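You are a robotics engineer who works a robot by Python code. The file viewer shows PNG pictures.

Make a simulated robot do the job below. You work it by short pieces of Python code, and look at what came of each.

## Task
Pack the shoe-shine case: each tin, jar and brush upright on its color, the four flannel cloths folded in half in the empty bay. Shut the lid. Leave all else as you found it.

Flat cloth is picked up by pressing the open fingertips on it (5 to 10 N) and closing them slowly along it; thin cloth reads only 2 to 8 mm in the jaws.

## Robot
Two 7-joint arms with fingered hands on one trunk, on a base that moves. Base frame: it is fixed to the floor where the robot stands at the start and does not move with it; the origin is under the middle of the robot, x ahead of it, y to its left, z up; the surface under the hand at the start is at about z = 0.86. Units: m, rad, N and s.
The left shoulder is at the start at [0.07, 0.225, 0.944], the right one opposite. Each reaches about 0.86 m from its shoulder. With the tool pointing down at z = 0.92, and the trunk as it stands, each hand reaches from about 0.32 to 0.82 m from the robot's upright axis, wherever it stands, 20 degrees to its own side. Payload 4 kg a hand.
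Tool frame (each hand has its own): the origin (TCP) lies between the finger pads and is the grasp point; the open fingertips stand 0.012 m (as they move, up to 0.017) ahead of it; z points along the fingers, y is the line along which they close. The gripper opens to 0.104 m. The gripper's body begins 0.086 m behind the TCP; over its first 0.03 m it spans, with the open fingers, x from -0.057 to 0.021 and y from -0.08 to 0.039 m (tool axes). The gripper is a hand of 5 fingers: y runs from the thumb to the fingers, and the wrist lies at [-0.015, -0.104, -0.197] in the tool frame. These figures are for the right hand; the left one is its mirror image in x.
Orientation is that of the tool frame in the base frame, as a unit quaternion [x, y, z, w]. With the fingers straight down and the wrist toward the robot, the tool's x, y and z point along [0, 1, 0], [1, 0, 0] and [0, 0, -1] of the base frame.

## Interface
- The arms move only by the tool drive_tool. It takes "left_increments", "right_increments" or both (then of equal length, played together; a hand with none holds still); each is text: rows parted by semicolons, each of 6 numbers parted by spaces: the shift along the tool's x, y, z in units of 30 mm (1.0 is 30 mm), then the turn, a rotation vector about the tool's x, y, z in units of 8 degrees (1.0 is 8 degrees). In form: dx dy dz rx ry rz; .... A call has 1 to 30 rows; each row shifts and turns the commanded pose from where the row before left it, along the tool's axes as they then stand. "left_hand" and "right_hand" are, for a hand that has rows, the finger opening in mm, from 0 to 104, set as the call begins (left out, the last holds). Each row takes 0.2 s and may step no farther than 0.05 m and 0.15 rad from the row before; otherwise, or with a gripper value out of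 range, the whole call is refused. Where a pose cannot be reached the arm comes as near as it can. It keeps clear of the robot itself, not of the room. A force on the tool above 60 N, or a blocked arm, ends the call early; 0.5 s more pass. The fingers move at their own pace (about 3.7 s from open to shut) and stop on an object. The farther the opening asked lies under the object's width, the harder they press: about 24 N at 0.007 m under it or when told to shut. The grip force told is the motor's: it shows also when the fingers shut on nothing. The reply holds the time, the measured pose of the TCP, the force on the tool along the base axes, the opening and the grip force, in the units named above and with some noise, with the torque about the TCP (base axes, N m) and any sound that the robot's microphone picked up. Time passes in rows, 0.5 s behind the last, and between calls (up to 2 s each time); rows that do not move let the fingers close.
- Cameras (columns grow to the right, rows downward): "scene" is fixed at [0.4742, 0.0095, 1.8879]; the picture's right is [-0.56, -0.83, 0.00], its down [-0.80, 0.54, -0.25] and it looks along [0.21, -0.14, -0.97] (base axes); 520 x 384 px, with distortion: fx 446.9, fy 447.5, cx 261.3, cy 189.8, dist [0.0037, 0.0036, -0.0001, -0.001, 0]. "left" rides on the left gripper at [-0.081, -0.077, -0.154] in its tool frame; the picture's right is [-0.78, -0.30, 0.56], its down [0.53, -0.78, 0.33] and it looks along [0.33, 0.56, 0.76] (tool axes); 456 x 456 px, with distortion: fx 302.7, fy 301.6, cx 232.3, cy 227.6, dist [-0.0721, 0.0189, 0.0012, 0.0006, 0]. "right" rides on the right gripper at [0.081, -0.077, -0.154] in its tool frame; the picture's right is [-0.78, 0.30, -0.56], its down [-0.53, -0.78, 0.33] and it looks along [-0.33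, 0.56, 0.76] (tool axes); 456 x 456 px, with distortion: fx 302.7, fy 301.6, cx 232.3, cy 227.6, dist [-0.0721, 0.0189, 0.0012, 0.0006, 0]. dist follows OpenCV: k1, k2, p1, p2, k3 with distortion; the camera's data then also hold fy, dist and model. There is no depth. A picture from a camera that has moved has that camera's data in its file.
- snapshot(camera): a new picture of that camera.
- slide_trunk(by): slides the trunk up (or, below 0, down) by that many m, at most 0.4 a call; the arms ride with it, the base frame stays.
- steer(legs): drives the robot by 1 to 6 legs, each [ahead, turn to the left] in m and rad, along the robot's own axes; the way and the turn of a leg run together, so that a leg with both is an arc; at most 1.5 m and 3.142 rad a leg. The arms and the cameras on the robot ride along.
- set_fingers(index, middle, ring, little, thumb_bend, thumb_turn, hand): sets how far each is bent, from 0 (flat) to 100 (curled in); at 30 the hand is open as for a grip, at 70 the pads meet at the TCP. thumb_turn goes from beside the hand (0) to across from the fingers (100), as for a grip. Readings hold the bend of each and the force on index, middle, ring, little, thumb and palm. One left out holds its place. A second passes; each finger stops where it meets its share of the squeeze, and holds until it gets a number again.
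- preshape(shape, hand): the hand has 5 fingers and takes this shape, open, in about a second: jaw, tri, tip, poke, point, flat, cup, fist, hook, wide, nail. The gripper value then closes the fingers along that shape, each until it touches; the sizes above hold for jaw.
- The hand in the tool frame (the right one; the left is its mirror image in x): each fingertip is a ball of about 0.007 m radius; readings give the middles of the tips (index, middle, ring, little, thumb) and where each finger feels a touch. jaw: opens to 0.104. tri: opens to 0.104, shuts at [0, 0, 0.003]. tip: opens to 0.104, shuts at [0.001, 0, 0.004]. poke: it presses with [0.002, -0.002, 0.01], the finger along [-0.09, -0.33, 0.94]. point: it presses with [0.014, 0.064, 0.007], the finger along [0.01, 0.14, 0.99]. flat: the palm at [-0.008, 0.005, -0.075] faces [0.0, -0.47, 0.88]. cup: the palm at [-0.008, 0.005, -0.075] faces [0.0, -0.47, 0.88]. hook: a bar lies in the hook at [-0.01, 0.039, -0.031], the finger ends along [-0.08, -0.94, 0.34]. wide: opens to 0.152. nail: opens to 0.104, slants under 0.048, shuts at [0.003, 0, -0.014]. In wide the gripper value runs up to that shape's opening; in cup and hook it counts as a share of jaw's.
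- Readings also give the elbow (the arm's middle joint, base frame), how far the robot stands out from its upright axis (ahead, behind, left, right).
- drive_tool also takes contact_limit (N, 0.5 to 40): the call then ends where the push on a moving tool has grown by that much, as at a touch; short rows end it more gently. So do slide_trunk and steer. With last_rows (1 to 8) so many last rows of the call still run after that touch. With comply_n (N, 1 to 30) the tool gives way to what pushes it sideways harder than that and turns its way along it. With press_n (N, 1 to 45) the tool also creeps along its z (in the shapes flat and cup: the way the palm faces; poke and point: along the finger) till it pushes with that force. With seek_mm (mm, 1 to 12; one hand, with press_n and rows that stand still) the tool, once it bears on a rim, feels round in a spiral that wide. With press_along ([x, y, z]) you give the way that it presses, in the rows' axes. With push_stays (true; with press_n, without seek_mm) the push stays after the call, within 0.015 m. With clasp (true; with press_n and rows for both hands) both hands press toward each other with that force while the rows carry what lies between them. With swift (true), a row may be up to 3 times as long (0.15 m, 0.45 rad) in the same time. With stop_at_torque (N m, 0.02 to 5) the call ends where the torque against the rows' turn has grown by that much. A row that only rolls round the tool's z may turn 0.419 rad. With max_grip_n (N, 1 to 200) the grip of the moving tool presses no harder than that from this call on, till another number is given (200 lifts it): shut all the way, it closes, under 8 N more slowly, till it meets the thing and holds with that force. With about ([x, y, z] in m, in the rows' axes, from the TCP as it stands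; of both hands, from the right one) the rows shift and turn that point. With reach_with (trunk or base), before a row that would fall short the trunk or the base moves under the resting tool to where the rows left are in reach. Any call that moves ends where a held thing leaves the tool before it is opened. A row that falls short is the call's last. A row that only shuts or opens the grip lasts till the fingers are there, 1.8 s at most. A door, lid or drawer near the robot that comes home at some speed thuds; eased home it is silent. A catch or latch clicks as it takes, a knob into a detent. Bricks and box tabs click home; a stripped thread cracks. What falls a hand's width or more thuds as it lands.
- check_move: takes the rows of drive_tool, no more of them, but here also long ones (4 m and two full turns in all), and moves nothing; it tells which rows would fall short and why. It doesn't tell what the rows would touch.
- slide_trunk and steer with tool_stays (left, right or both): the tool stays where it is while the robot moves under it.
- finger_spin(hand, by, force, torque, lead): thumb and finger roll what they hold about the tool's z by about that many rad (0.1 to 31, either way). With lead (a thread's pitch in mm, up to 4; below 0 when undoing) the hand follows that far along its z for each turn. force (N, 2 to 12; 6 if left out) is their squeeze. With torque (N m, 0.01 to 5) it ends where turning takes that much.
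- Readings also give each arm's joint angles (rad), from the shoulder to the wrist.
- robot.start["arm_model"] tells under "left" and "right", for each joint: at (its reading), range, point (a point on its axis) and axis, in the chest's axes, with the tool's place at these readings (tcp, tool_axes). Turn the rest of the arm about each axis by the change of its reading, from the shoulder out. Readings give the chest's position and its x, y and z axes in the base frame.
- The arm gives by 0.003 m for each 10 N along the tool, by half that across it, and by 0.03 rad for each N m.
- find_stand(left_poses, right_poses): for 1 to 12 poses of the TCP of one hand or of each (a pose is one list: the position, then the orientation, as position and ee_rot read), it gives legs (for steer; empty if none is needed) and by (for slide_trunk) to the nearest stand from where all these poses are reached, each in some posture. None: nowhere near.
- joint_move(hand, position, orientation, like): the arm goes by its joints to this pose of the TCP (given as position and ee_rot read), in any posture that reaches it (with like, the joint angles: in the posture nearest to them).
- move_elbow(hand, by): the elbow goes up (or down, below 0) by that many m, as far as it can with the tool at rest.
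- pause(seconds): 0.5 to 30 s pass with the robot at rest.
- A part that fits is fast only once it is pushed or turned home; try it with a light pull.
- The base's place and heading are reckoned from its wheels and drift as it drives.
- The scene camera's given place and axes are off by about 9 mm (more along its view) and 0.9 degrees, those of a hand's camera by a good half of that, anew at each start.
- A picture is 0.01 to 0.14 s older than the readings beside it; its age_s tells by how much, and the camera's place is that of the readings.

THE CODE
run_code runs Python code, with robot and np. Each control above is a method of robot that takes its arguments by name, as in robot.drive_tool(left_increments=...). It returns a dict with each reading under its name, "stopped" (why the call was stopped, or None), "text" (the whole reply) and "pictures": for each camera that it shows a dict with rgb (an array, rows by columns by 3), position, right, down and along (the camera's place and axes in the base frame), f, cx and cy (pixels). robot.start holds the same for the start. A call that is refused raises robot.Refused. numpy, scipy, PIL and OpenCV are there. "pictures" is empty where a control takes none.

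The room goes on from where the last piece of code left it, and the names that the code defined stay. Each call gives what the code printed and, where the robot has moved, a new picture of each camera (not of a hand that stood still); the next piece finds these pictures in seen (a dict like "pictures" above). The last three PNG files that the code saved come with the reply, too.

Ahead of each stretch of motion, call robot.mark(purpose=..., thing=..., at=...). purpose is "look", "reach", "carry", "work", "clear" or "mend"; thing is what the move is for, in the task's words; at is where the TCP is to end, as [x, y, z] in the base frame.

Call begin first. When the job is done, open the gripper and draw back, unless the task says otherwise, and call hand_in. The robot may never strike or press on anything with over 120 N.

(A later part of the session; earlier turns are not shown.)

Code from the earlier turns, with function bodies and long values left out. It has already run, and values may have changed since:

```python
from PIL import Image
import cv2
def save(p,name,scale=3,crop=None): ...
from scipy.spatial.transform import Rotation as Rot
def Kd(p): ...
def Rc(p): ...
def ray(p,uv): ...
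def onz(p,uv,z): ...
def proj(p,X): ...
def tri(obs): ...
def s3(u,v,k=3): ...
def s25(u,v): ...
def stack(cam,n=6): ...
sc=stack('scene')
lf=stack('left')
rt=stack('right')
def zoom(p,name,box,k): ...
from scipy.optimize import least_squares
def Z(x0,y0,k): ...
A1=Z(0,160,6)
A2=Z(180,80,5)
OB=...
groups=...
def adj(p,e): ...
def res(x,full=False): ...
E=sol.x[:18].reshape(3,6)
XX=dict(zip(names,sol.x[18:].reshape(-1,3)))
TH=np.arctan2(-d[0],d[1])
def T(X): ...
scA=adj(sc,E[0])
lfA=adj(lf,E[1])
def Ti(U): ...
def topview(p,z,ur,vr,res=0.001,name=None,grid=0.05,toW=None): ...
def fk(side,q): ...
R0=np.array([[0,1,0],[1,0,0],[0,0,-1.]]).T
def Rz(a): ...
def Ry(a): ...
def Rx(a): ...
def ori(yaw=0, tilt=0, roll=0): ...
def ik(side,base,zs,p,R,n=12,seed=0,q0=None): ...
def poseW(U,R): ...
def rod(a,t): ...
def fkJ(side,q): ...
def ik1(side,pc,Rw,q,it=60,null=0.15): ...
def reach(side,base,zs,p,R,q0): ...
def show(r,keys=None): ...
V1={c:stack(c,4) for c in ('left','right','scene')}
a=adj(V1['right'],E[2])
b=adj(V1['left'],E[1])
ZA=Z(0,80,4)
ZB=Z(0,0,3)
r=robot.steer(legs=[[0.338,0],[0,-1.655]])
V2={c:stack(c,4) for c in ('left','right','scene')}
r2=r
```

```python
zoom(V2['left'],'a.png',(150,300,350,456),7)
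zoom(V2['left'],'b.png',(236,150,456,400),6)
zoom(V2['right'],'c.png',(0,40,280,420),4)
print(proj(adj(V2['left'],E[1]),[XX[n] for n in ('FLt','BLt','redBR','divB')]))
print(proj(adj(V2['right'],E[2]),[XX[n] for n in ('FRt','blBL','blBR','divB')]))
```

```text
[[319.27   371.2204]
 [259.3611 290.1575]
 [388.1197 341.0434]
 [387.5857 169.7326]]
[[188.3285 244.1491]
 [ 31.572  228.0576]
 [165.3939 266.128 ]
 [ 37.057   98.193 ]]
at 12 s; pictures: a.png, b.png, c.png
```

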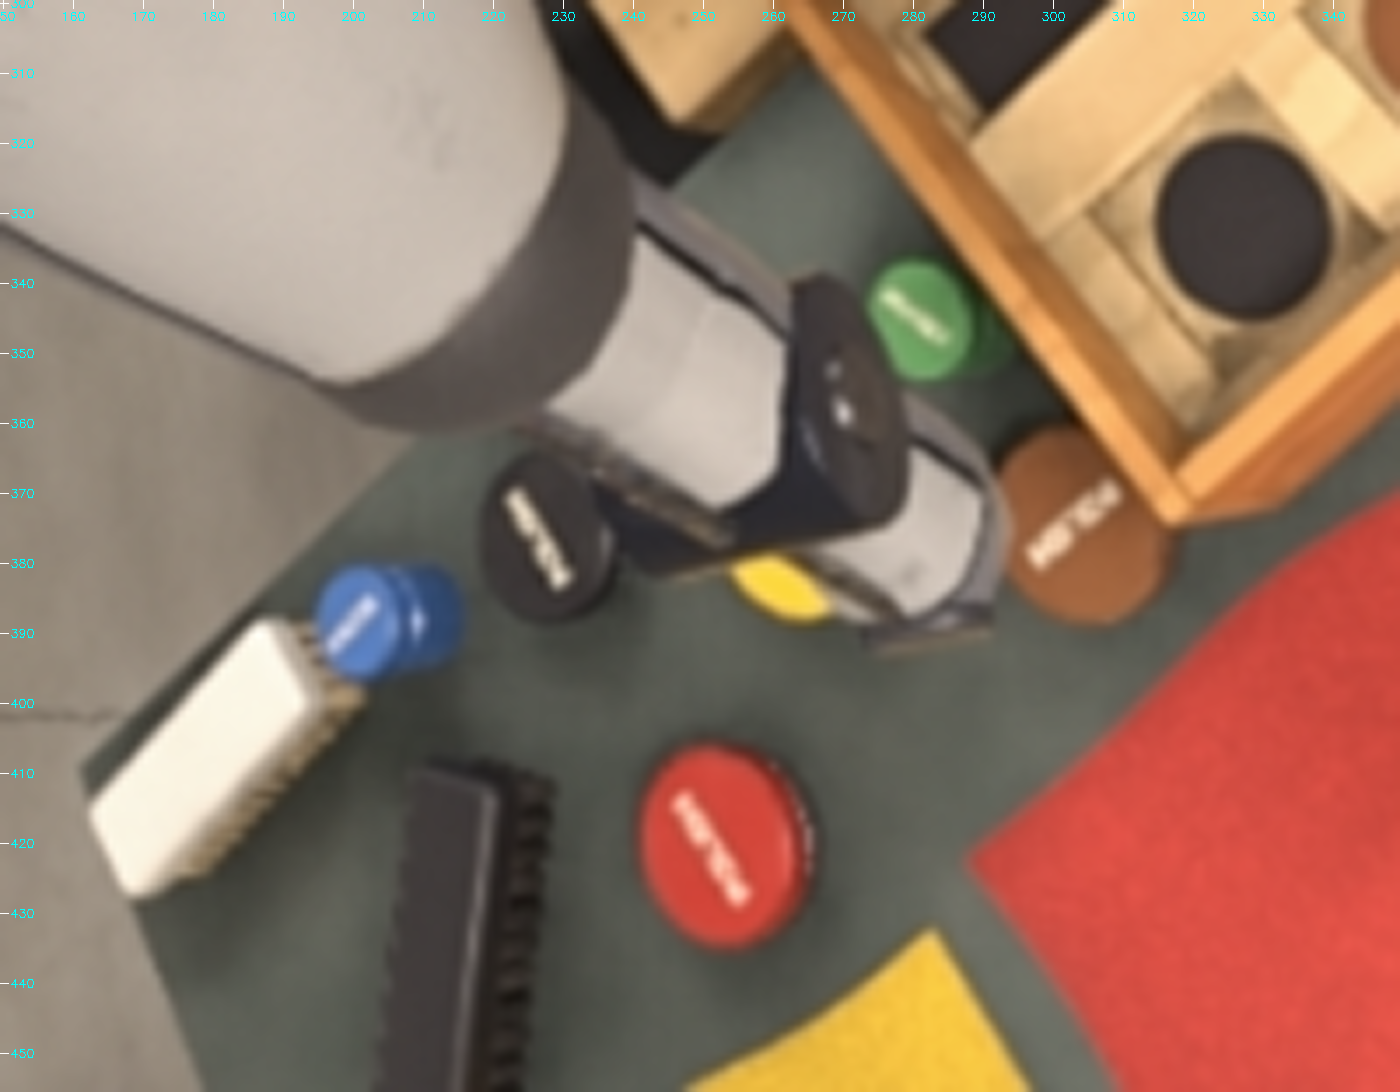

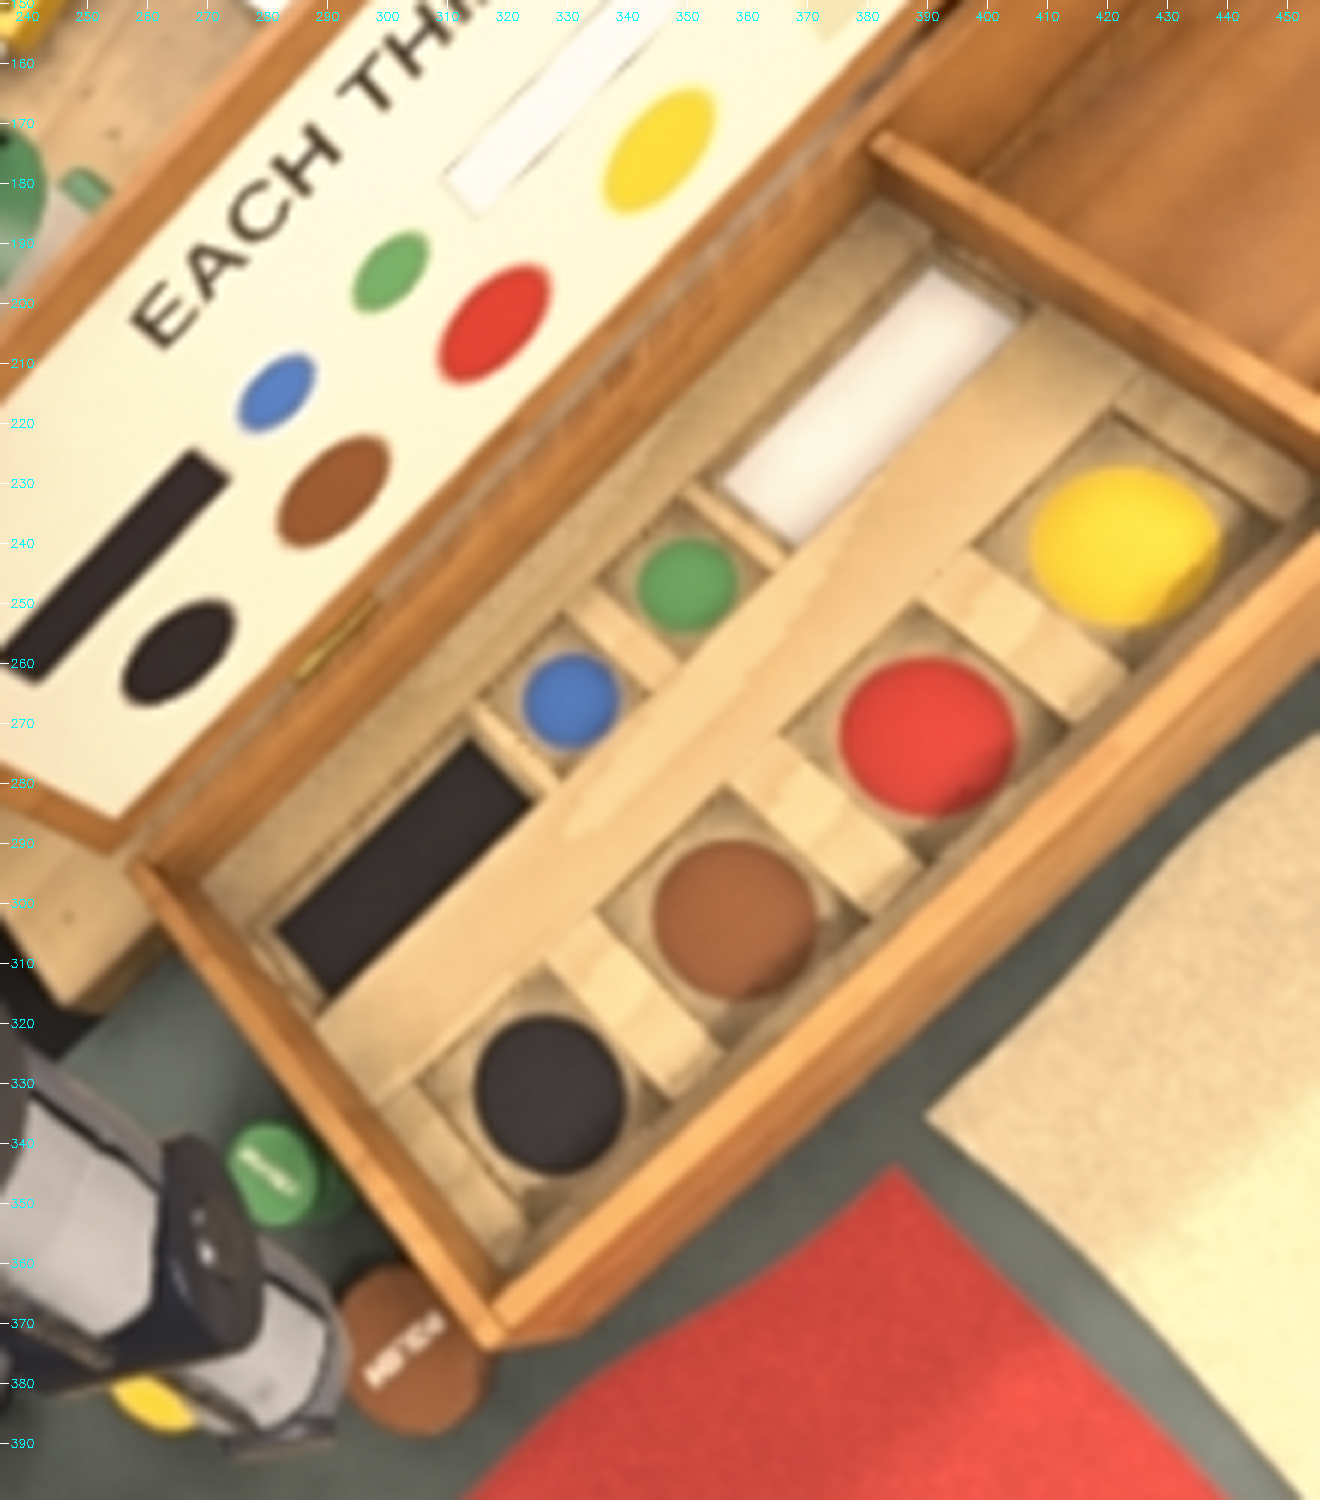

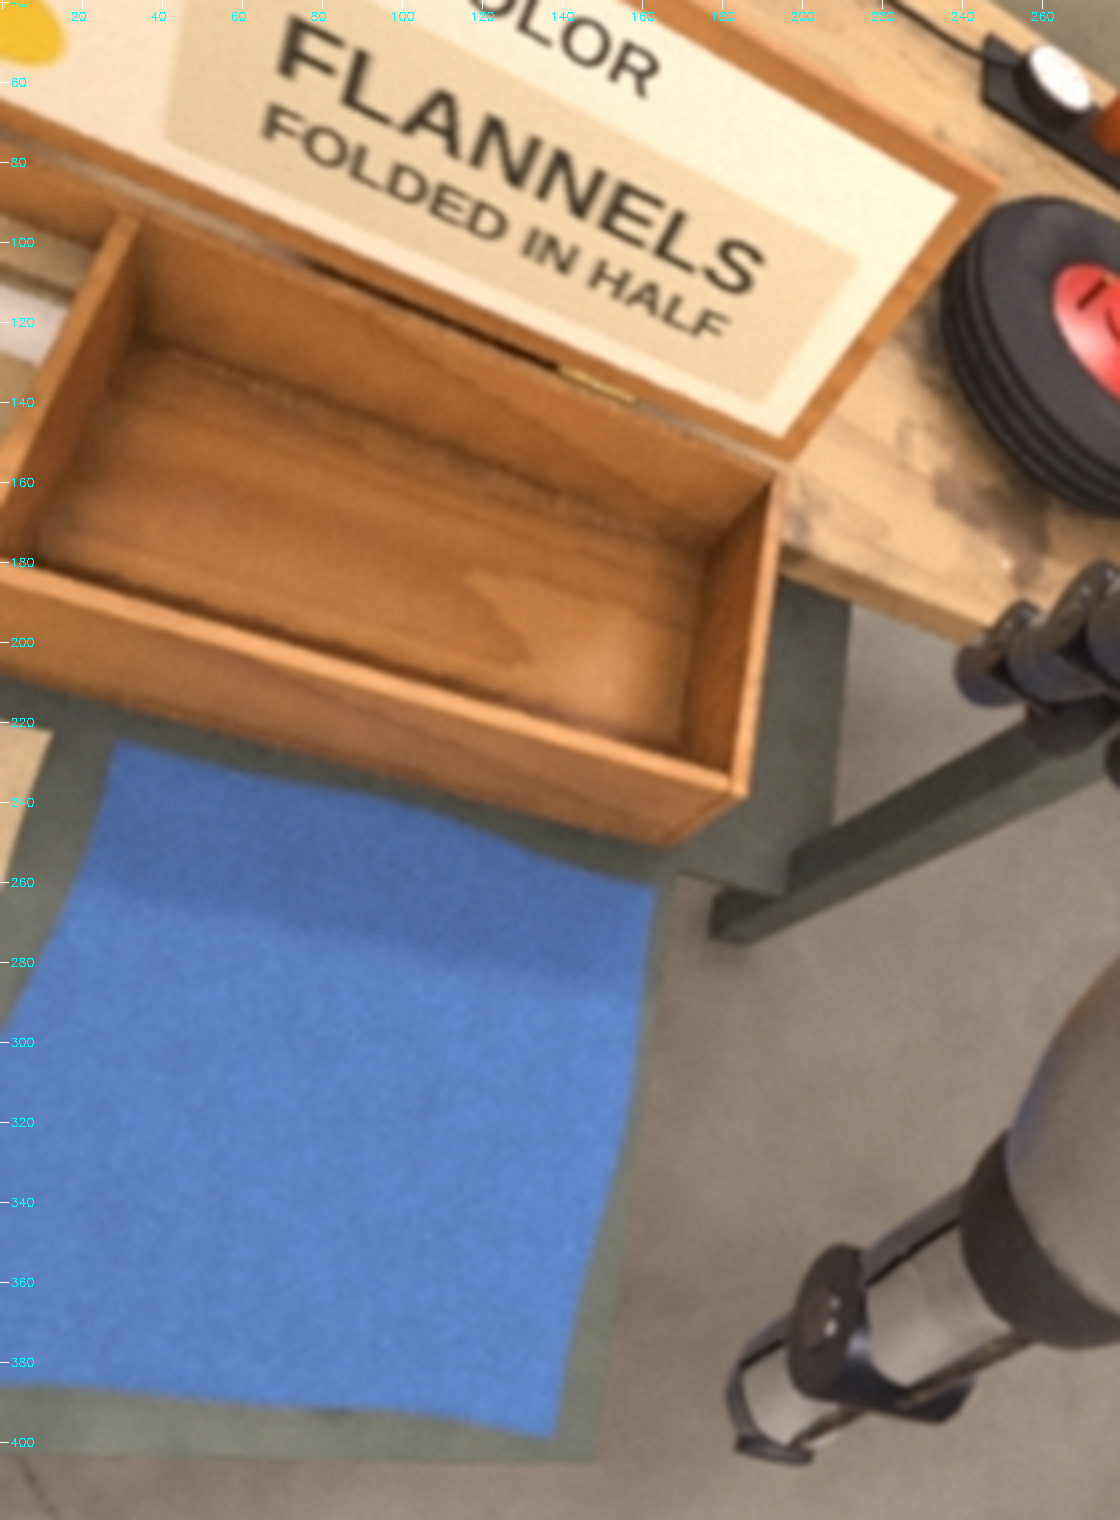

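```python
VIEWS={'s':(sc,'s',0),'l':(lf,'l',0),'r':(rt,'r',0),'l1':(V1['left'],'l',1),'r1':(V1['right'],'r',1),'l2':(V2['left'],'l',2),'r2':(V2['right'],'r',2)}
def add(view,zf,**kw):
    for n,uv in kw.items(): OB.setdefault(n,{})[view]=zf(*uv)
add('l2',Z(236,150,6),FLt=(483,1352),BLt=(124,873),FLb=(580,1334),redBR=(895,1162),crBL=(925,1117),cardBL=(117,819),pkBL=(413,1081),pkBR=(545,961),pbBL=(596,911),pbBR=(727,786),prBL=(780,733),prBR=(916,603),pyBL=(973,545),pyBR=(1112,409),kBL=(275,930),kBR=(469,737),wBL=(720,484),wBR=(934,267),divB=(876,143),Lk=(178,652),Lb=(333,491),Lr=(494,323),Ly=(659,150),Lbl=(277,393),Lg=(391,271),Dk=(550,1094),Db=(735,919),Dr=(927,736),Dy=(1125,546),Dbl=(571,702),Dg=(687,585))
add('l2',Z(150,300,7),redBL=(968,860),yBR=(933,927),Tr=(717,846),Tb=(1083,527),Tk=(540,540),Jg=(919,320))
add('r2',Z(0,40,4),FRt=(747,797),FRb=(668,847),divB=(132,217),crBR=(53,732),blBL=(116,741),blBR=(657,887),blFR=(553,1440),cardTR=(957,198),lidTR=(1002,184),beigeBL=(163,137),beigeTR=(858,262),cardBR=(782,437),BRt=(785,474))
add('s',A2,blFR=(1080,1071),cardBR=(748,48),BRt=(772,72),Dy=(113,615))
add('s',A1,Dk=(587,465),Db=(798,395),Dr=(1009,329),Dbl=(774,171),Dg=(913,125),redBL=(167,819),yBR=(118,854),Ty=(145,545),Tb=(369,619),Jg=(320,439))
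add('r1',ZA,yFL=(590,154),yFR=(472,508),yBR=(895,664),redBL=(904,699),redFR=(324,1073),crFL=(315,1138),Tr=(985,624),Tk=(1111,670),Ty=(1049,765),Tb=(971,864),redFL=(479,546),tFL=(565,140))
add('l1',ZB,tFL=(1192,298),yFL=(1215,284))
add('l',s25,yFR=(511,1002),redFL=(531,987),yFL=(305,997),tFL=(300,1018))
groups['cloth']+=['redBL','yBR','blFR','yFL','yFR','redFL'];groups['top']+=['BRt'];groups['mark']+=['Dk','Db','Dr','Dy','Dbl','Dg']
def pj(pos,R,K,d,W):
    Xc=(W-pos)@R;x=Xc[:,0]/Xc[:,2];y=Xc[:,1]/Xc[:,2];r2=x*x+y*y;f=1+d[0]*r2+d[1]*r2*r2
    return np.c_[K[0,0]*(x*f+2*d[2]*x*y+d[3]*(r2+2*x*x))+K[0,2],K[1,1]*(y*f+d[2]*(r2+2*y*y)+2*d[3]*x*y)+K[1,2]]
def toTab(p,e,ep):
    q=adj(p,e);R=Rz(np.degrees(ep[2]));q['position']=R@q['position']+[ep[0],ep[1],0]
    for k in ('right','down','along'): q[k]=R@q[k]
    return q
EP={0:np.array([0,0,-TH]),1:np.array([0,0,-TH]),2:np.array([0,0,-TH])};EE={'s':E[0],'l':E[1],'r':E[2]};LM={n:T(x) for n,x in XX.items()}
ZFIX=[]   # (landmark, z, sigma) from touches
def BA(verbose=True):
    global EE,EP,LM
    ns=[n for n in OB if len(OB[n])>=2];eps=sorted(EP)
    for n in ns:
        if n not in LM: LM[n]=tri([(toTab(VIEWS[v][0],EE[VIEWS[v][1]],EP[VIEWS[v][2]]),uv) for v,uv in OB[n].items()])[0]
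    ix={n:i for i,n in enumerate(ns)};vv={}
    for v in VIEWS:
        l=[(ix[n],OB[n][v]) for n in ns if v in OB[n]]
        if l: vv[v]=(np.array([a for a,b in l]),np.array([b for a,b in l]),Kd(VIEWS[v][0]),Rc(VIEWS[v][0]))
    k=18+3*len(eps)
    def f(x,full=False):
        Es=dict(zip('slr',x[:18].reshape(3,6)));ep=dict(zip(eps,x[18:k].reshape(-1,3)));X=x[k:].reshape(-1,3);r=[]
        for v,(ii,uv,(K,d),R) in vv.items():
            p,c,e=VIEWS[v];G=rod([0,0,1],ep[e][2]);pos=G@(p['position']+R@Es[c][:3])+[ep[e][0],ep[e][1],0]
            er=pj(pos,G@R@Rot.from_rotvec(Es[c][3:]).as_matrix(),K,d,X[ii])-uv;r.append(er.ravel()/(0.4 if c=='s' else 0.5))
            if full:
                print(v,'rms',np.sqrt((er**2).mean()).round(2),[(ns[i],e_.round(1)) for i,e_ in zip(ii,er) if np.abs(e_).max()>1.0])
        for g,l in groups.items():
            z=X[[ix[n] for n in l if n in ix],2];r.append((z-z.mean())/0.0007)
        g=lambda n:X[ix[n]]
        r.append(np.array([g('FRt')[0]-0.65,g('FRt')[1]+0.18,g('FLt')[0]-0.65,g('BLt')[1]-g('FLt')[1],g('BRt')[1]-g('FRt')[1],g('BRt')[0]-g('BLt')[0]])/0.0007)
        r.append(np.array([(g(n)[2]-z)/s for n,z,s in ZFIX]))
        r.append(Es['s']/np.array([.005,.005,.009,.009,.009,.009]))
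        for c in 'lr': r.append(Es[c]/np.array([.003,.003,.005,.005,.005,.005]))
        r.append((ep[1]-ep[0])/np.array([.01,.01,.03]))
        return np.concatenate(r)
    x0=np.r_[EE['s'],EE['l'],EE['r'],np.concatenate([EP[e] for e in eps]),np.concatenate([LM[n] for n in ns])]
    s=least_squares(f,x0,loss='soft_l1',x_scale=0.01,max_nfev=25);x=s.x
    EE=dict(zip('slr',x[:18].reshape(3,6)));EP=dict(zip(eps,x[18:k].reshape(-1,3)));LM.update(dict(zip(ns,x[k:].reshape(-1,3))))
    if verbose: f(x,True);print(EE);print({e:(v[:2],np.degrees(v[2])) for e,v in EP.items()})
BA()
for n in LM: print(n,LM[n])
```

```text
s rms 0.25 [('FRb', array([-1.8,  0.3]))]
l rms 0.21 []
r rms 0.18 []
l1 rms 0.18 []
r1 rms 0.28 []
l2 rms 0.4 [('Jg', array([-0.7,  2.6]))]
r2 rms 0.29 []
{'s': array([ 0.0013,  0.001 ,  0.0035, -0.0062,  0.0048, -0.0073]), 'l': array([-0.0018,  0.0014,  0.0008, -0.0055,  0.0004, -0.0062]), 'r': array([ 0.0004,  0.002 ,  0.0066, -0.007 ,  0.0059,  0.0136])}
{0: (array([-0.0005,  0.001 ]), np.float64(15.01942966176978)), 1: (array([ 0.0051, -0.0046]), np.float64(15.451962160846055)), 2: (array([-0.0053,  0.0045]), np.float64(14.11666067990245))}
FLt [0.6501 0.4733 0.9528]
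BLt [0.8377 0.4731 0.9529]
FLb [0.6501 0.4722 0.8645]
redBR [0.6269 0.3599 0.8658]
crBL [0.6311 0.3441 0.8658]
crFL [0.3804 0.3462 0.8659]
redFR [0.3768 0.3707 0.866 ]
cardBL [0.8455 0.4603 0.9693]
pkBL [0.729  0.448  0.9195]
pkBR [0.7284 0.3906 0.9196]
pbBL [0.7289 0.3682 0.9196]
pbBR [0.7287 0.3113 0.9196]
prBL [0.729  0.2892 0.9196]
prBR [0.7285 0.2318 0.9197]
pyBL [0.7288 0.2095 0.9197]
pyBR [0.7281 0.1526 0.9194]
kBL [0.8027 0.4562 0.9086]
kBR [0.8028 0.3594 0.9085]
wBL [0.804  0.2421 0.9093]
wBR [0.8035 0.1445 0.9086]
FRt [ 0.6502 -0.1802  0.9531]
FRb [ 0.6515 -0.1803  0.8645]
divB [0.8283 0.1319 0.9525]
divFR [0.6597 0.1268 0.9525]
crBR [0.631  0.0957 0.8658]
blBL [0.634  0.0728 0.8659]
blBR [ 0.6275 -0.1749  0.8659]
beigeBL [0.8461 0.1269 0.9857]
beigeTR [ 0.8621 -0.1464  1.0801]
cardTR [ 0.8685 -0.1653  1.1302]
cardTL [0.8719 0.4591 1.1285]
Lk [0.8495 0.3985 1.0081]
Lb [0.8502 0.328  1.0074]
Lr [0.8502 0.2568 1.0074]
Ly [0.8507 0.186  1.0069]
Lbl [0.8578 0.3161 1.0561]
Lg [0.8573 0.2684 1.0565]
lidTR [ 0.8747 -0.1791  1.1437]
Dk [0.7008 0.4196 0.9086]
Db [0.7012 0.3403 0.9087]
Dr [0.7008 0.2606 0.9087]
Dy [0.7013 0.1807 0.9086]
Dbl [0.7866 0.3276 0.9086]
Dg [0.7872 0.2737 0.9086]
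redBL [0.634  0.6082 0.866 ]
yBR [0.6269 0.628  0.8659]
Tr [0.6762 0.664  0.8859]
Tb [0.6765 0.5152 0.8856]
Tk [0.7786 0.6649 0.8859]
Jg [0.8184 0.6087 0.6474]
blFR [ 0.3762 -0.1645  0.8659]
cardBR [ 0.8416 -0.1655  0.9755]
BRt [ 0.8384 -0.1798  0.9525]
Ty [0.7303 0.5877 0.8843]
yFL [0.3827 0.8871 0.8658]
yFR [0.3748 0.6376 0.8659]
redFL [0.3839 0.6184 0.8658]
tFL [0.3658 0.8933 0.8642]
at 12 s; pictures: none, as the robot has not moved
```

```python
for n in ['Jg']: OB.pop(n);LM.pop(n)
BA(False)
ID=lambda W:W
def cam(p,c,ep=None): return toTab(p,EE[c],EP[CUR if ep is None else ep])
CUR=2
l2=cam(V2['left'],'l');print(l2['position'])
topview(l2,0.885,(0.6,0.9),(0.44,0.92),0.00033,'a.png',0.02,ID)
topview(l2,0.9196,(0.62,0.88),(0.10,0.50),0.0003,'b.png',0.02,ID)
topview(cam(V1['right'],'r',1),0.885,(0.6,0.9),(0.44,0.92),0.00033,'c.png',0.02,ID)
```

```text
[0.5578 0.3021 1.5033]
at 12 s; pictures: a.png, b.png, c.png
```

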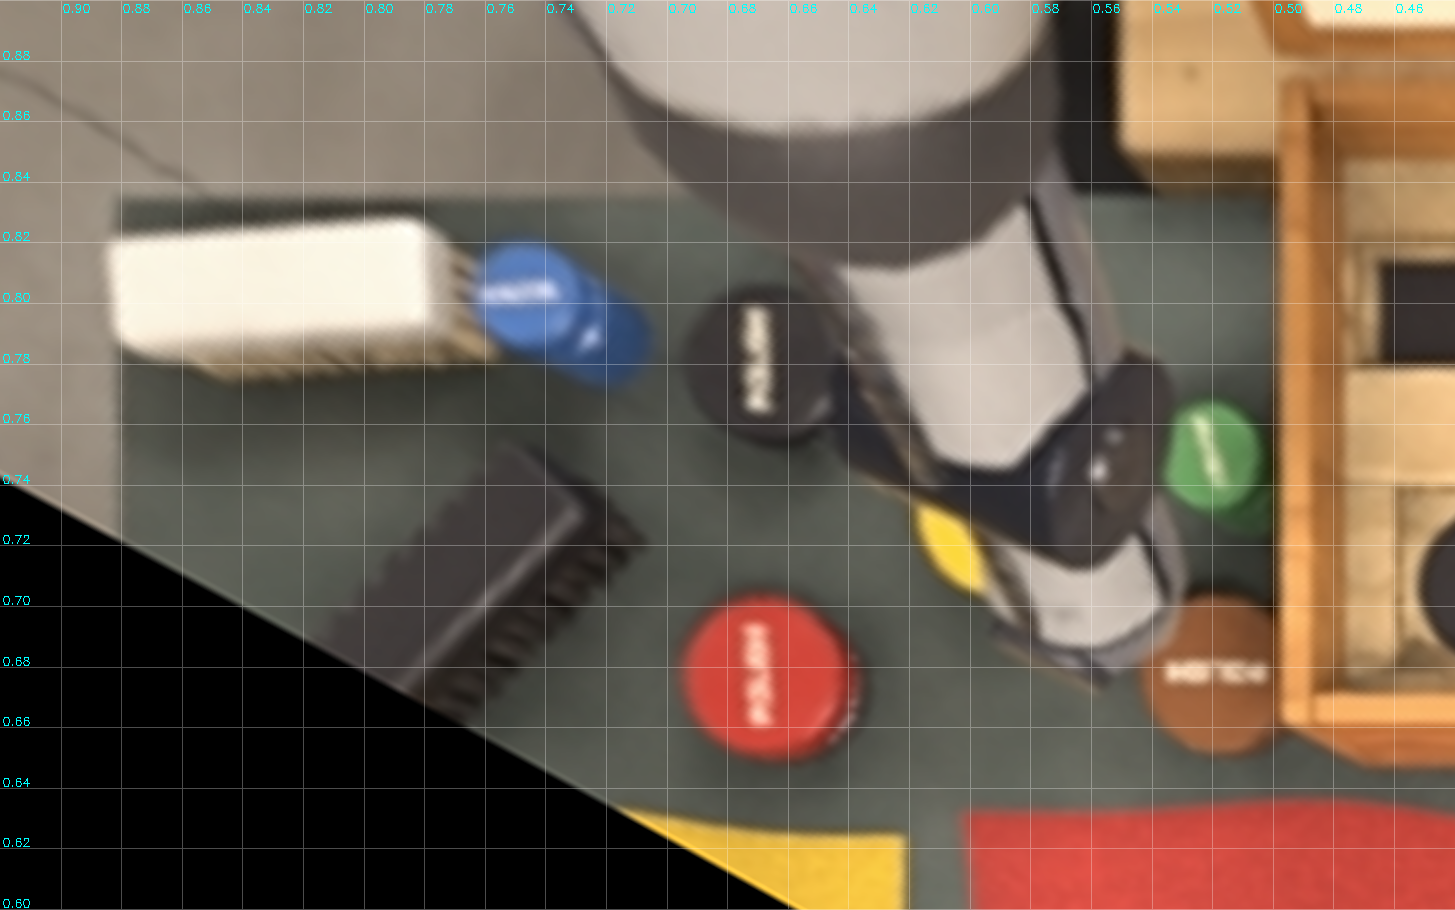

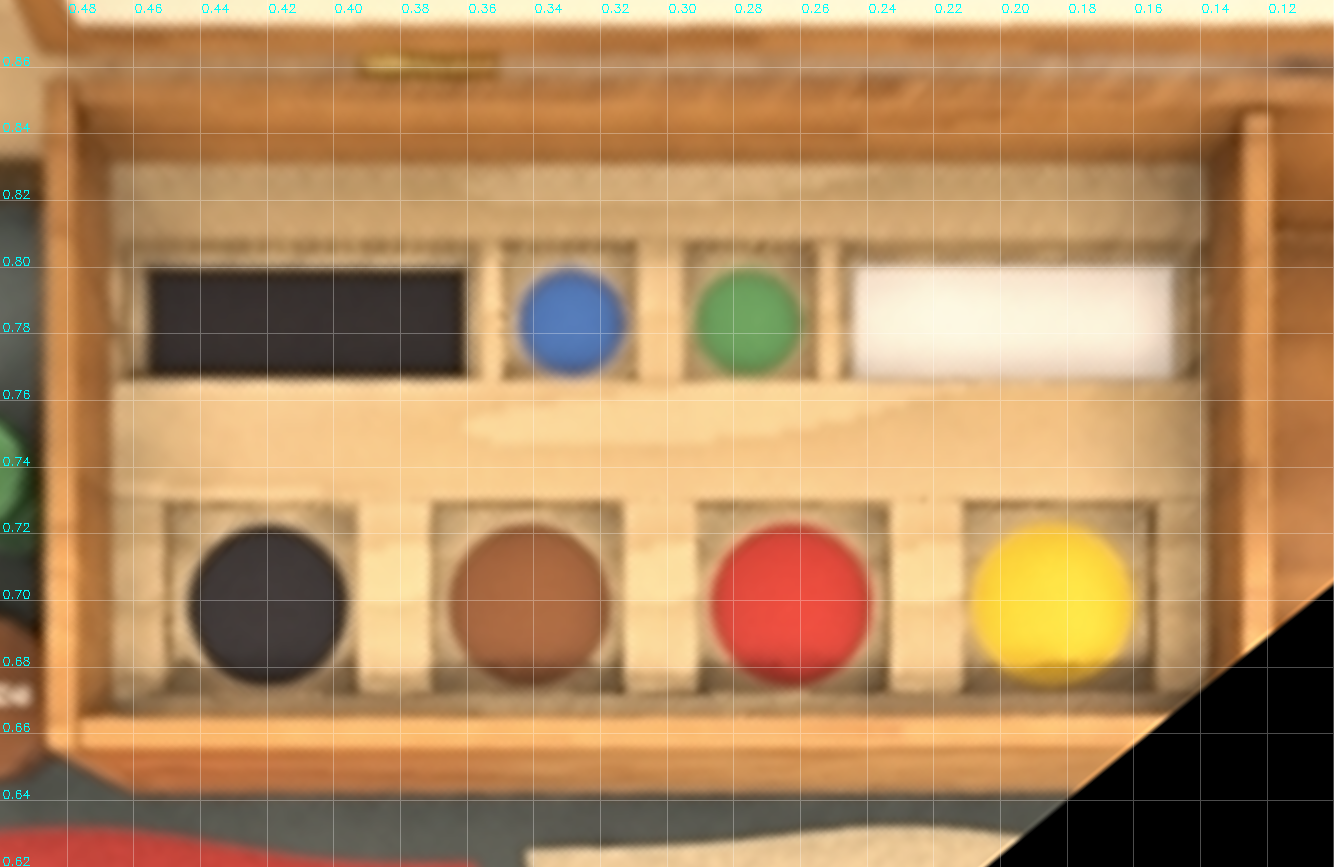

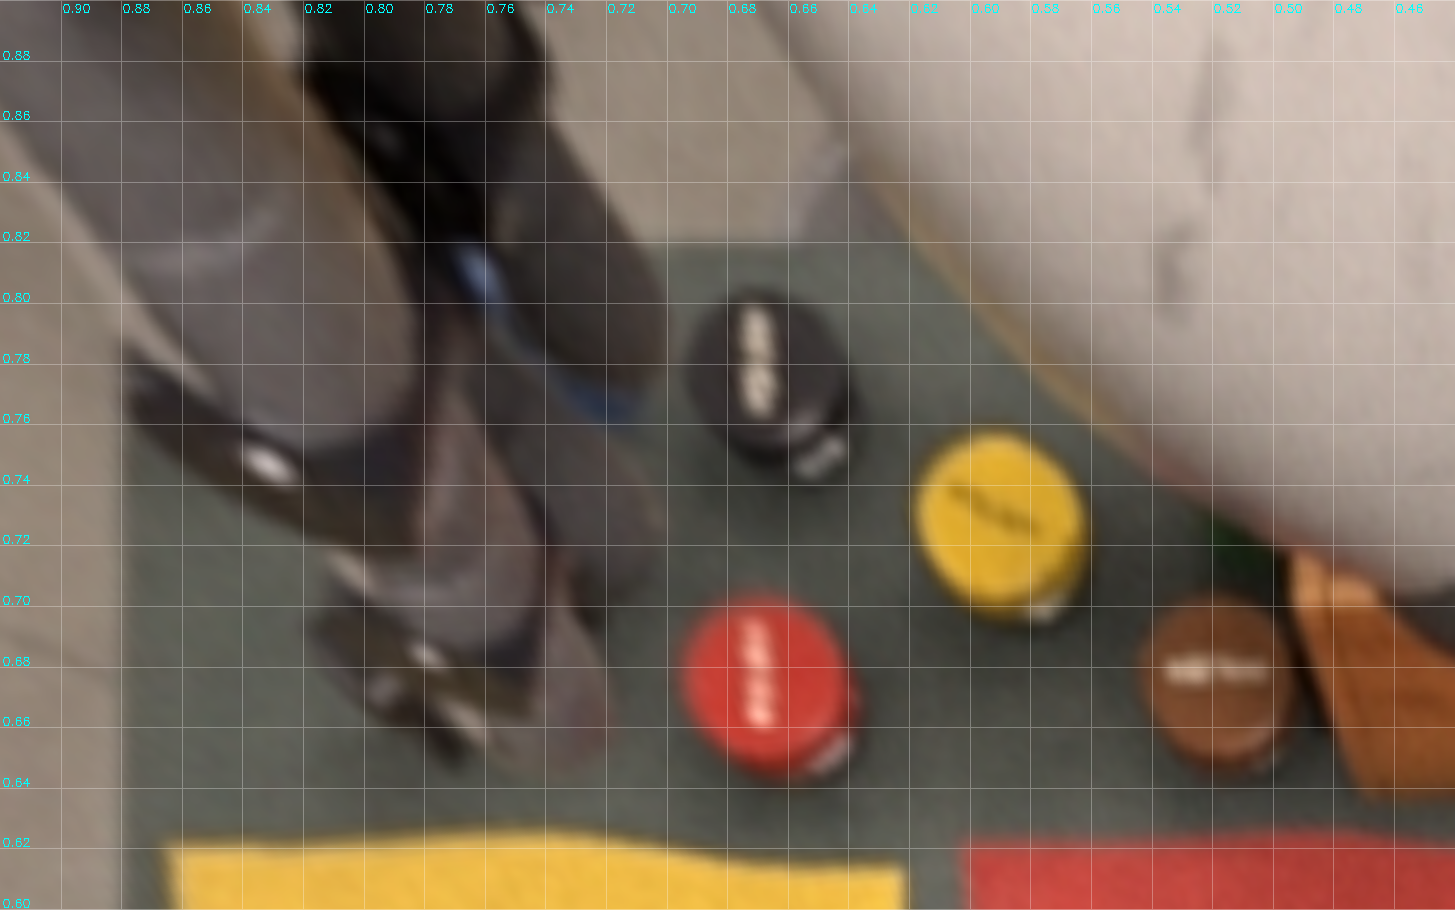

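```python
def pose(r,side,ep=None):
    e=EP[CUR if ep is None else ep];G=Rz(np.degrees(e[2]))
    return G@np.array(r[side+'_position'])+[e[0],e[1],0],G@Rot.from_quat(r[side+'_ee_rot']).as_matrix()
def sideview(pic,r,side,x,name,yr=(-0.11,0.10),zr=(-0.14,0.03),res=0.0002):
    p,R=pose(r,side);c=cam(pic,side[0])
    f=lambda W:(np.stack([np.full_like(W[...,0],x),-W[...,1],-W[...,0]],-1))@R.T+p
    return topview(c,0,(-zr[1],-zr[0]),(-yr[1],-yr[0]),res,name,0.01,f)
sideview(V2['left'],r2,'left',0.0,'a.png')
sideview(V2['left'],r2,'left',-0.006,'b.png')
zoom(V2['scene'],'c.png',(340,160,520,340),6)
p,R=pose(r2,'left');print(proj(l2,np.array(r2['left_fingertips'])@R.T+p))
p,R=pose(r2,'right');print(proj(cam(V2['scene'],'s',0),np.array(r2['right_fingertips'])@R.T+p))
```

```text
[[225.739  208.4413]
 [207.826  219.3481]
 [187.0074 228.354 ]
 [155.1868 234.3089]
 [276.0951 378.2083]]
[[383.346  194.1434]
 [395.348  193.03  ]
 [408.4091 192.4698]
 [424.3045 189.9213]
 [397.2285 278.9268]]
at 12 s; pictures: a.png, b.png, c.png
```

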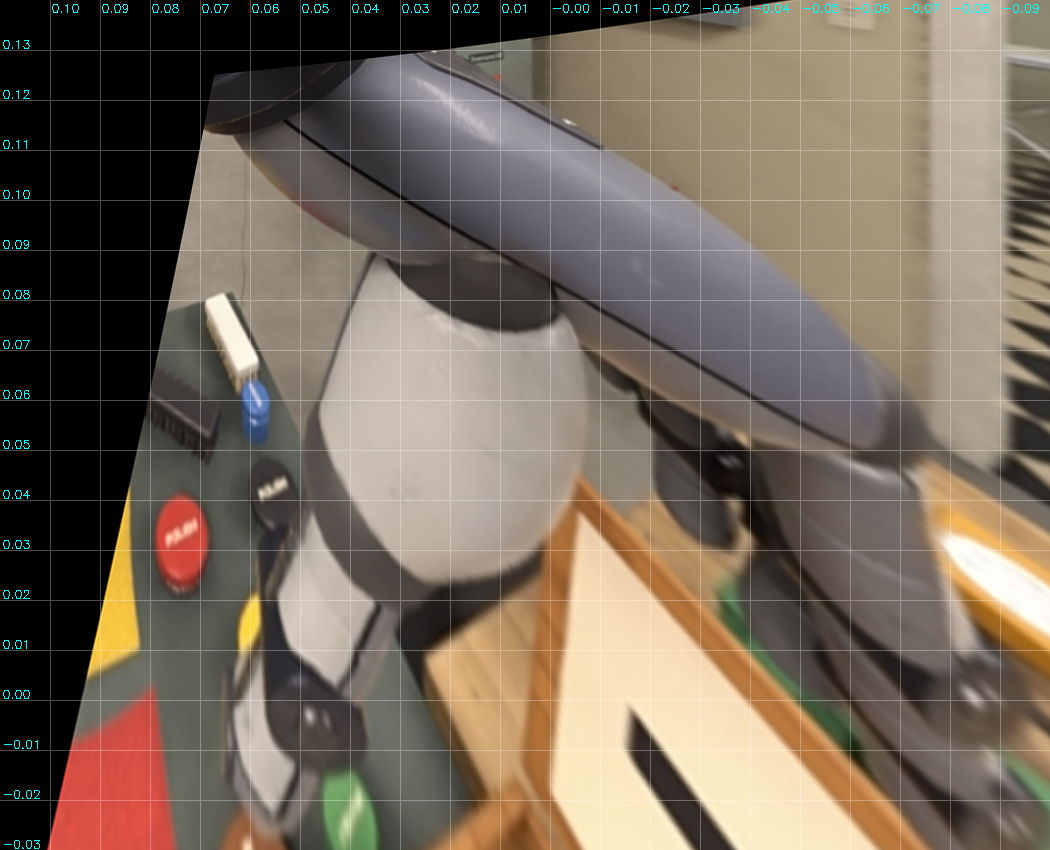

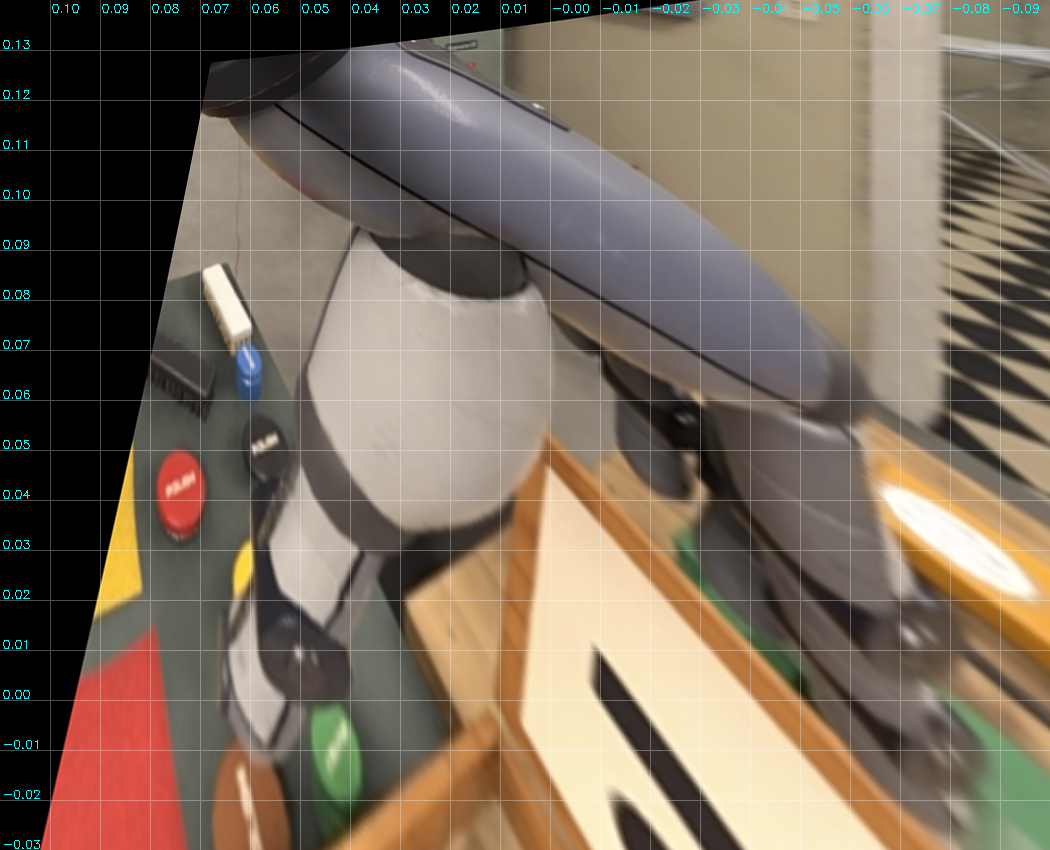

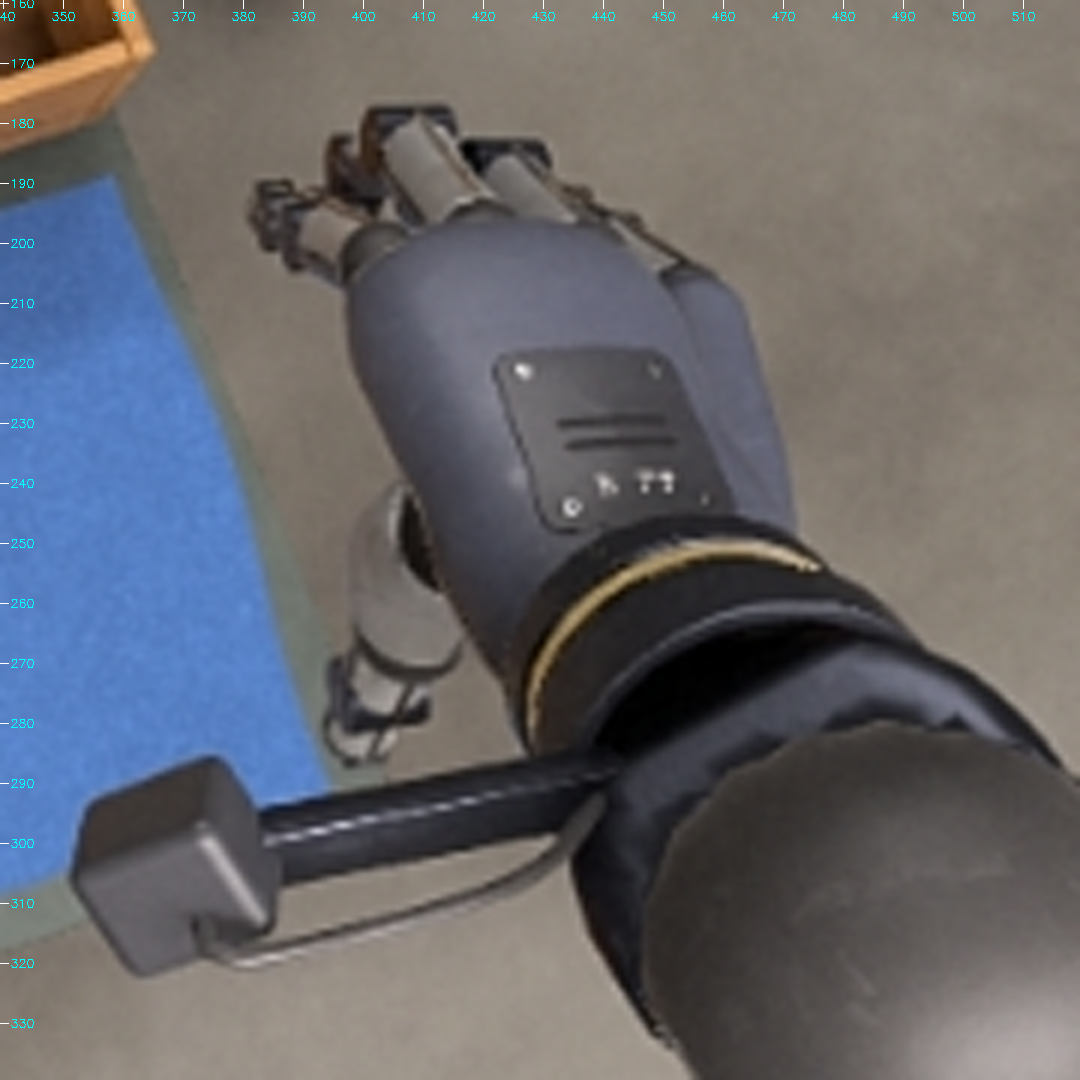

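```python
from scipy.spatial.transform import Slerp
last=r2
def toRep(P):
    e=EP[CUR];return Rz(np.degrees(e[2])).T@(np.array(P,float)-[e[0],e[1],0])
def mark(purpose,thing,P): robot.mark(purpose=purpose,thing=thing,at=[round(float(x),4) for x in toRep(P)])
def show(r,keys=('left',)):
    print('stopped:',r['stopped'],'t',r.get('clock'))
    for s in keys:
        p,R=pose(r,s);a=Rot.from_matrix(R@R0.T).as_euler('ZYX',degrees=True)*[1,-1,1]
        e=EP[CUR];el=Rz(np.degrees(e[2]))@np.array(r[s+'_elbow'])+[e[0],e[1],0]
        print(s,p.round(4),'yaw/tilt/roll',a.round(1),'F',r[s+'_ft_force'],'w',r[s+'_gripper_width'],'g',r[s+'_grasp_force'],'ff',r[s+'_finger forces'],'\n    q',r[s+'_joint angles'],'elb',el.round(3),'chest z',r['chest position'][2])
    known=('clock','left_','right_','trunk travel','robot x','stands out','chest ')
    for l in r['text'].split('\n'):
        if not l.startswith(known) or 'touch' in l: print('>>',l)
def dense(ways,blend):
    # ways: list (per hand) of lists of (p,R); blend radius per inner waypoint (m)
    n=len(ways[0]);L=[max(max(np.linalg.norm(w[i+1][0]-w[i][0]),0.1*Rot.from_matrix(w[i][1].T@w[i+1][1]).magnitude()) for w in ways)+1e-9 for i in range(n-1)]
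    b=[0]+list(blend if hasattr(blend,'__len__') else [blend]*(n-2))+[0]
    fin=[0]*n;fout=[0]*n
    for i in range(1,n-1):
        fin[i]=min(b[i]/L[i-1],0.5 if i>1 else 0.9);fout[i]=min(b[i]/L[i],0.5 if i<n-2 else 0.9)
    W=[]
    def lin(i,f): w=np.zeros(n);w[i]=1-f;w[i+1]=f;return w
    for i in range(n-1):
        for f in np.linspace(fout[i],1-fin[i+1],40): W.append(lin(i,f))
        if i<n-2 and fin[i+1]>0:
            A,Bq,Cq=lin(i,1-fin[i+1]),lin(i,1),lin(i+1,fout[i+1])
            for t in np.linspace(0,1,30): W.append((1-t)**2*A+2*t*(1-t)*Bq+t*t*Cq)
    W=np.array(W);out=[]
    for w in ways:
        Rm=w[n//2][1];rv=np.array([Rot.from_matrix(x[1]@Rm.T).as_rotvec() for x in w])
        out.append((W@np.array([x[0] for x in w]),W@rv,Rm))
    return out
def plan(ways,blend=0.04,v=0.045,wv=0.14,acc=0.014,v_end=0.003):
    D=dense(ways,blend)
    ds=np.max([np.maximum(np.linalg.norm(np.diff(P,axis=0),axis=1),np.linalg.norm(np.diff(rv,axis=0),axis=1)*v/wv) for P,rv,_ in D],0)
    s=np.r_[0,np.cumsum(ds+1e-9)];sg=np.linspace(0,s[-1],600)
    vel=np.minimum(v,np.minimum(np.sqrt(0.004**2+2*acc*sg),np.sqrt(v_end**2+2*acc*0.7*(s[-1]-sg))))
    t=np.r_[0,np.cumsum(np.diff(sg)/(0.5*(vel[1:]+vel[:-1])))];N=max(1,int(np.ceil(t[-1])))
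    ss=np.interp(np.linspace(0,t[-1],N+1),t,sg);out=[]
    for P,rv,Rm in D:
        out.append([(np.array([np.interp(x,s,P[:,k]) for k in range(3)]),Rot.from_rotvec([np.interp(x,s,rv[:,k]) for k in range(3)]).as_matrix()@Rm) for x in ss])
    return out
def rows(tr):
    o=[]
    for (p,R),(p2,R2) in zip(tr[:-1],tr[1:]):
        o.append(' '.join('%.4f'%x for x in np.r_[R.T@(p2-p)/0.03,np.degrees(Rot.from_matrix(R.T@R2).as_rotvec())/8]))
    return o
ZR='0 0 0 0 0 0'
def mk(left=None,right=None,still=0,pre=0,**pk):
    sides=[s for s,w in (('left',left),('right',right)) if w is not None]
    ways=[[pose(last,s)]+[(np.array(p,float),R) for p,R in w] for s,w in (('left',left),('right',right)) if w is not None]
    return {s:[ZR]*pre+rows(tr)+[ZR]*still for s,tr in zip(sides,plan(ways,**pk))}
def chk(rw):
    print(len(list(rw.values())[0]),'rows;',robot.check_move(**{s+'_increments':'; '.join(x[:30]) for s,x in rw.items()})['text'])
def run(rw,quiet=False,**kw):
    global last
    n=len(list(rw.values())[0]);assert n<=30,n
    last=robot.drive_tool(**{s+'_increments':'; '.join(x) for s,x in rw.items()},**kw)
    if not quiet: show(last,tuple(rw))
    return last
rw=mk(left=[([0.74,0.80,1.12],ori(3,8)),([0.785,0.817,1.0],ori(3,8))],blend=0.12);chk(rw)
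mark('reach','white brush',[0.785,0.817,1.0])
last=robot.preshape(shape='tri',hand='left');print(last['left_fingertips'],last['left_bend'])
rw=mk(left=[([0.74,0.80,1.12],ori(3,8)),([0.785,0.817,1.0],ori(3,8))],blend=0.12)
run(rw,left_hand=58);print(last['left_fingertips'],last['left_bend'])
V3=stack('left');r3=last
Image.fromarray(cv2.resize(np.clip(V3['rgb'],0,255).astype(np.uint8),None,fx=2.5,fy=2.5,interpolation=cv2.INTER_CUBIC)).save('a.png')
```

```text
18 rows; every row is in reach
left fingertips at the last pose, as now bent (base frame): [[1.021, 0.578, 1.005], [1.026, 0.594, 1.004], [1.03, 0.611, 1.008], [1.027, 0.627, 1.027], [0.909, 0.606, 0.99]]
[[-0.0076, 0.0581, 0.0031], [0.0097, 0.0588, 0.0034], [0.0248, -0.0072, -0.0534], [0.0372, -0.0087, -0.0567], [0.0, -0.06, 0.0029]] [31.0, 30.0, 94.0, 93.0, 30.0, 97.0]
stopped: None t 16.8
left [0.7849 0.8172 0.9996] yaw/tilt/roll [ 2.7  8.1 -0.1] F [0.3, -1.3, 0.7] w 0.0576 g 0.1 ff [0.0, 0.1, 0.1, 0.0, 0.0, 0.0] 
    q [2.278, 1.454, -2.002, 1.243, 1.473, -1.072, 0.115] elb [0.355 0.823 1.094] chest z 1.0639
>> left joints allow a turn about the tool's z of: [0.873, -2.094]
[[-0.0092, 0.0361, 0.0038], [0.009, 0.0358, 0.0037], [0.0253, -0.0078, -0.057], [0.0361, -0.0079, -0.0621], [-0.0001, -0.0366, 0.0034]] [48.0, 48.0, 95.0, 96.0, 48.0, 100.0]
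at 17 s; pictures: scene, left, a.png
```

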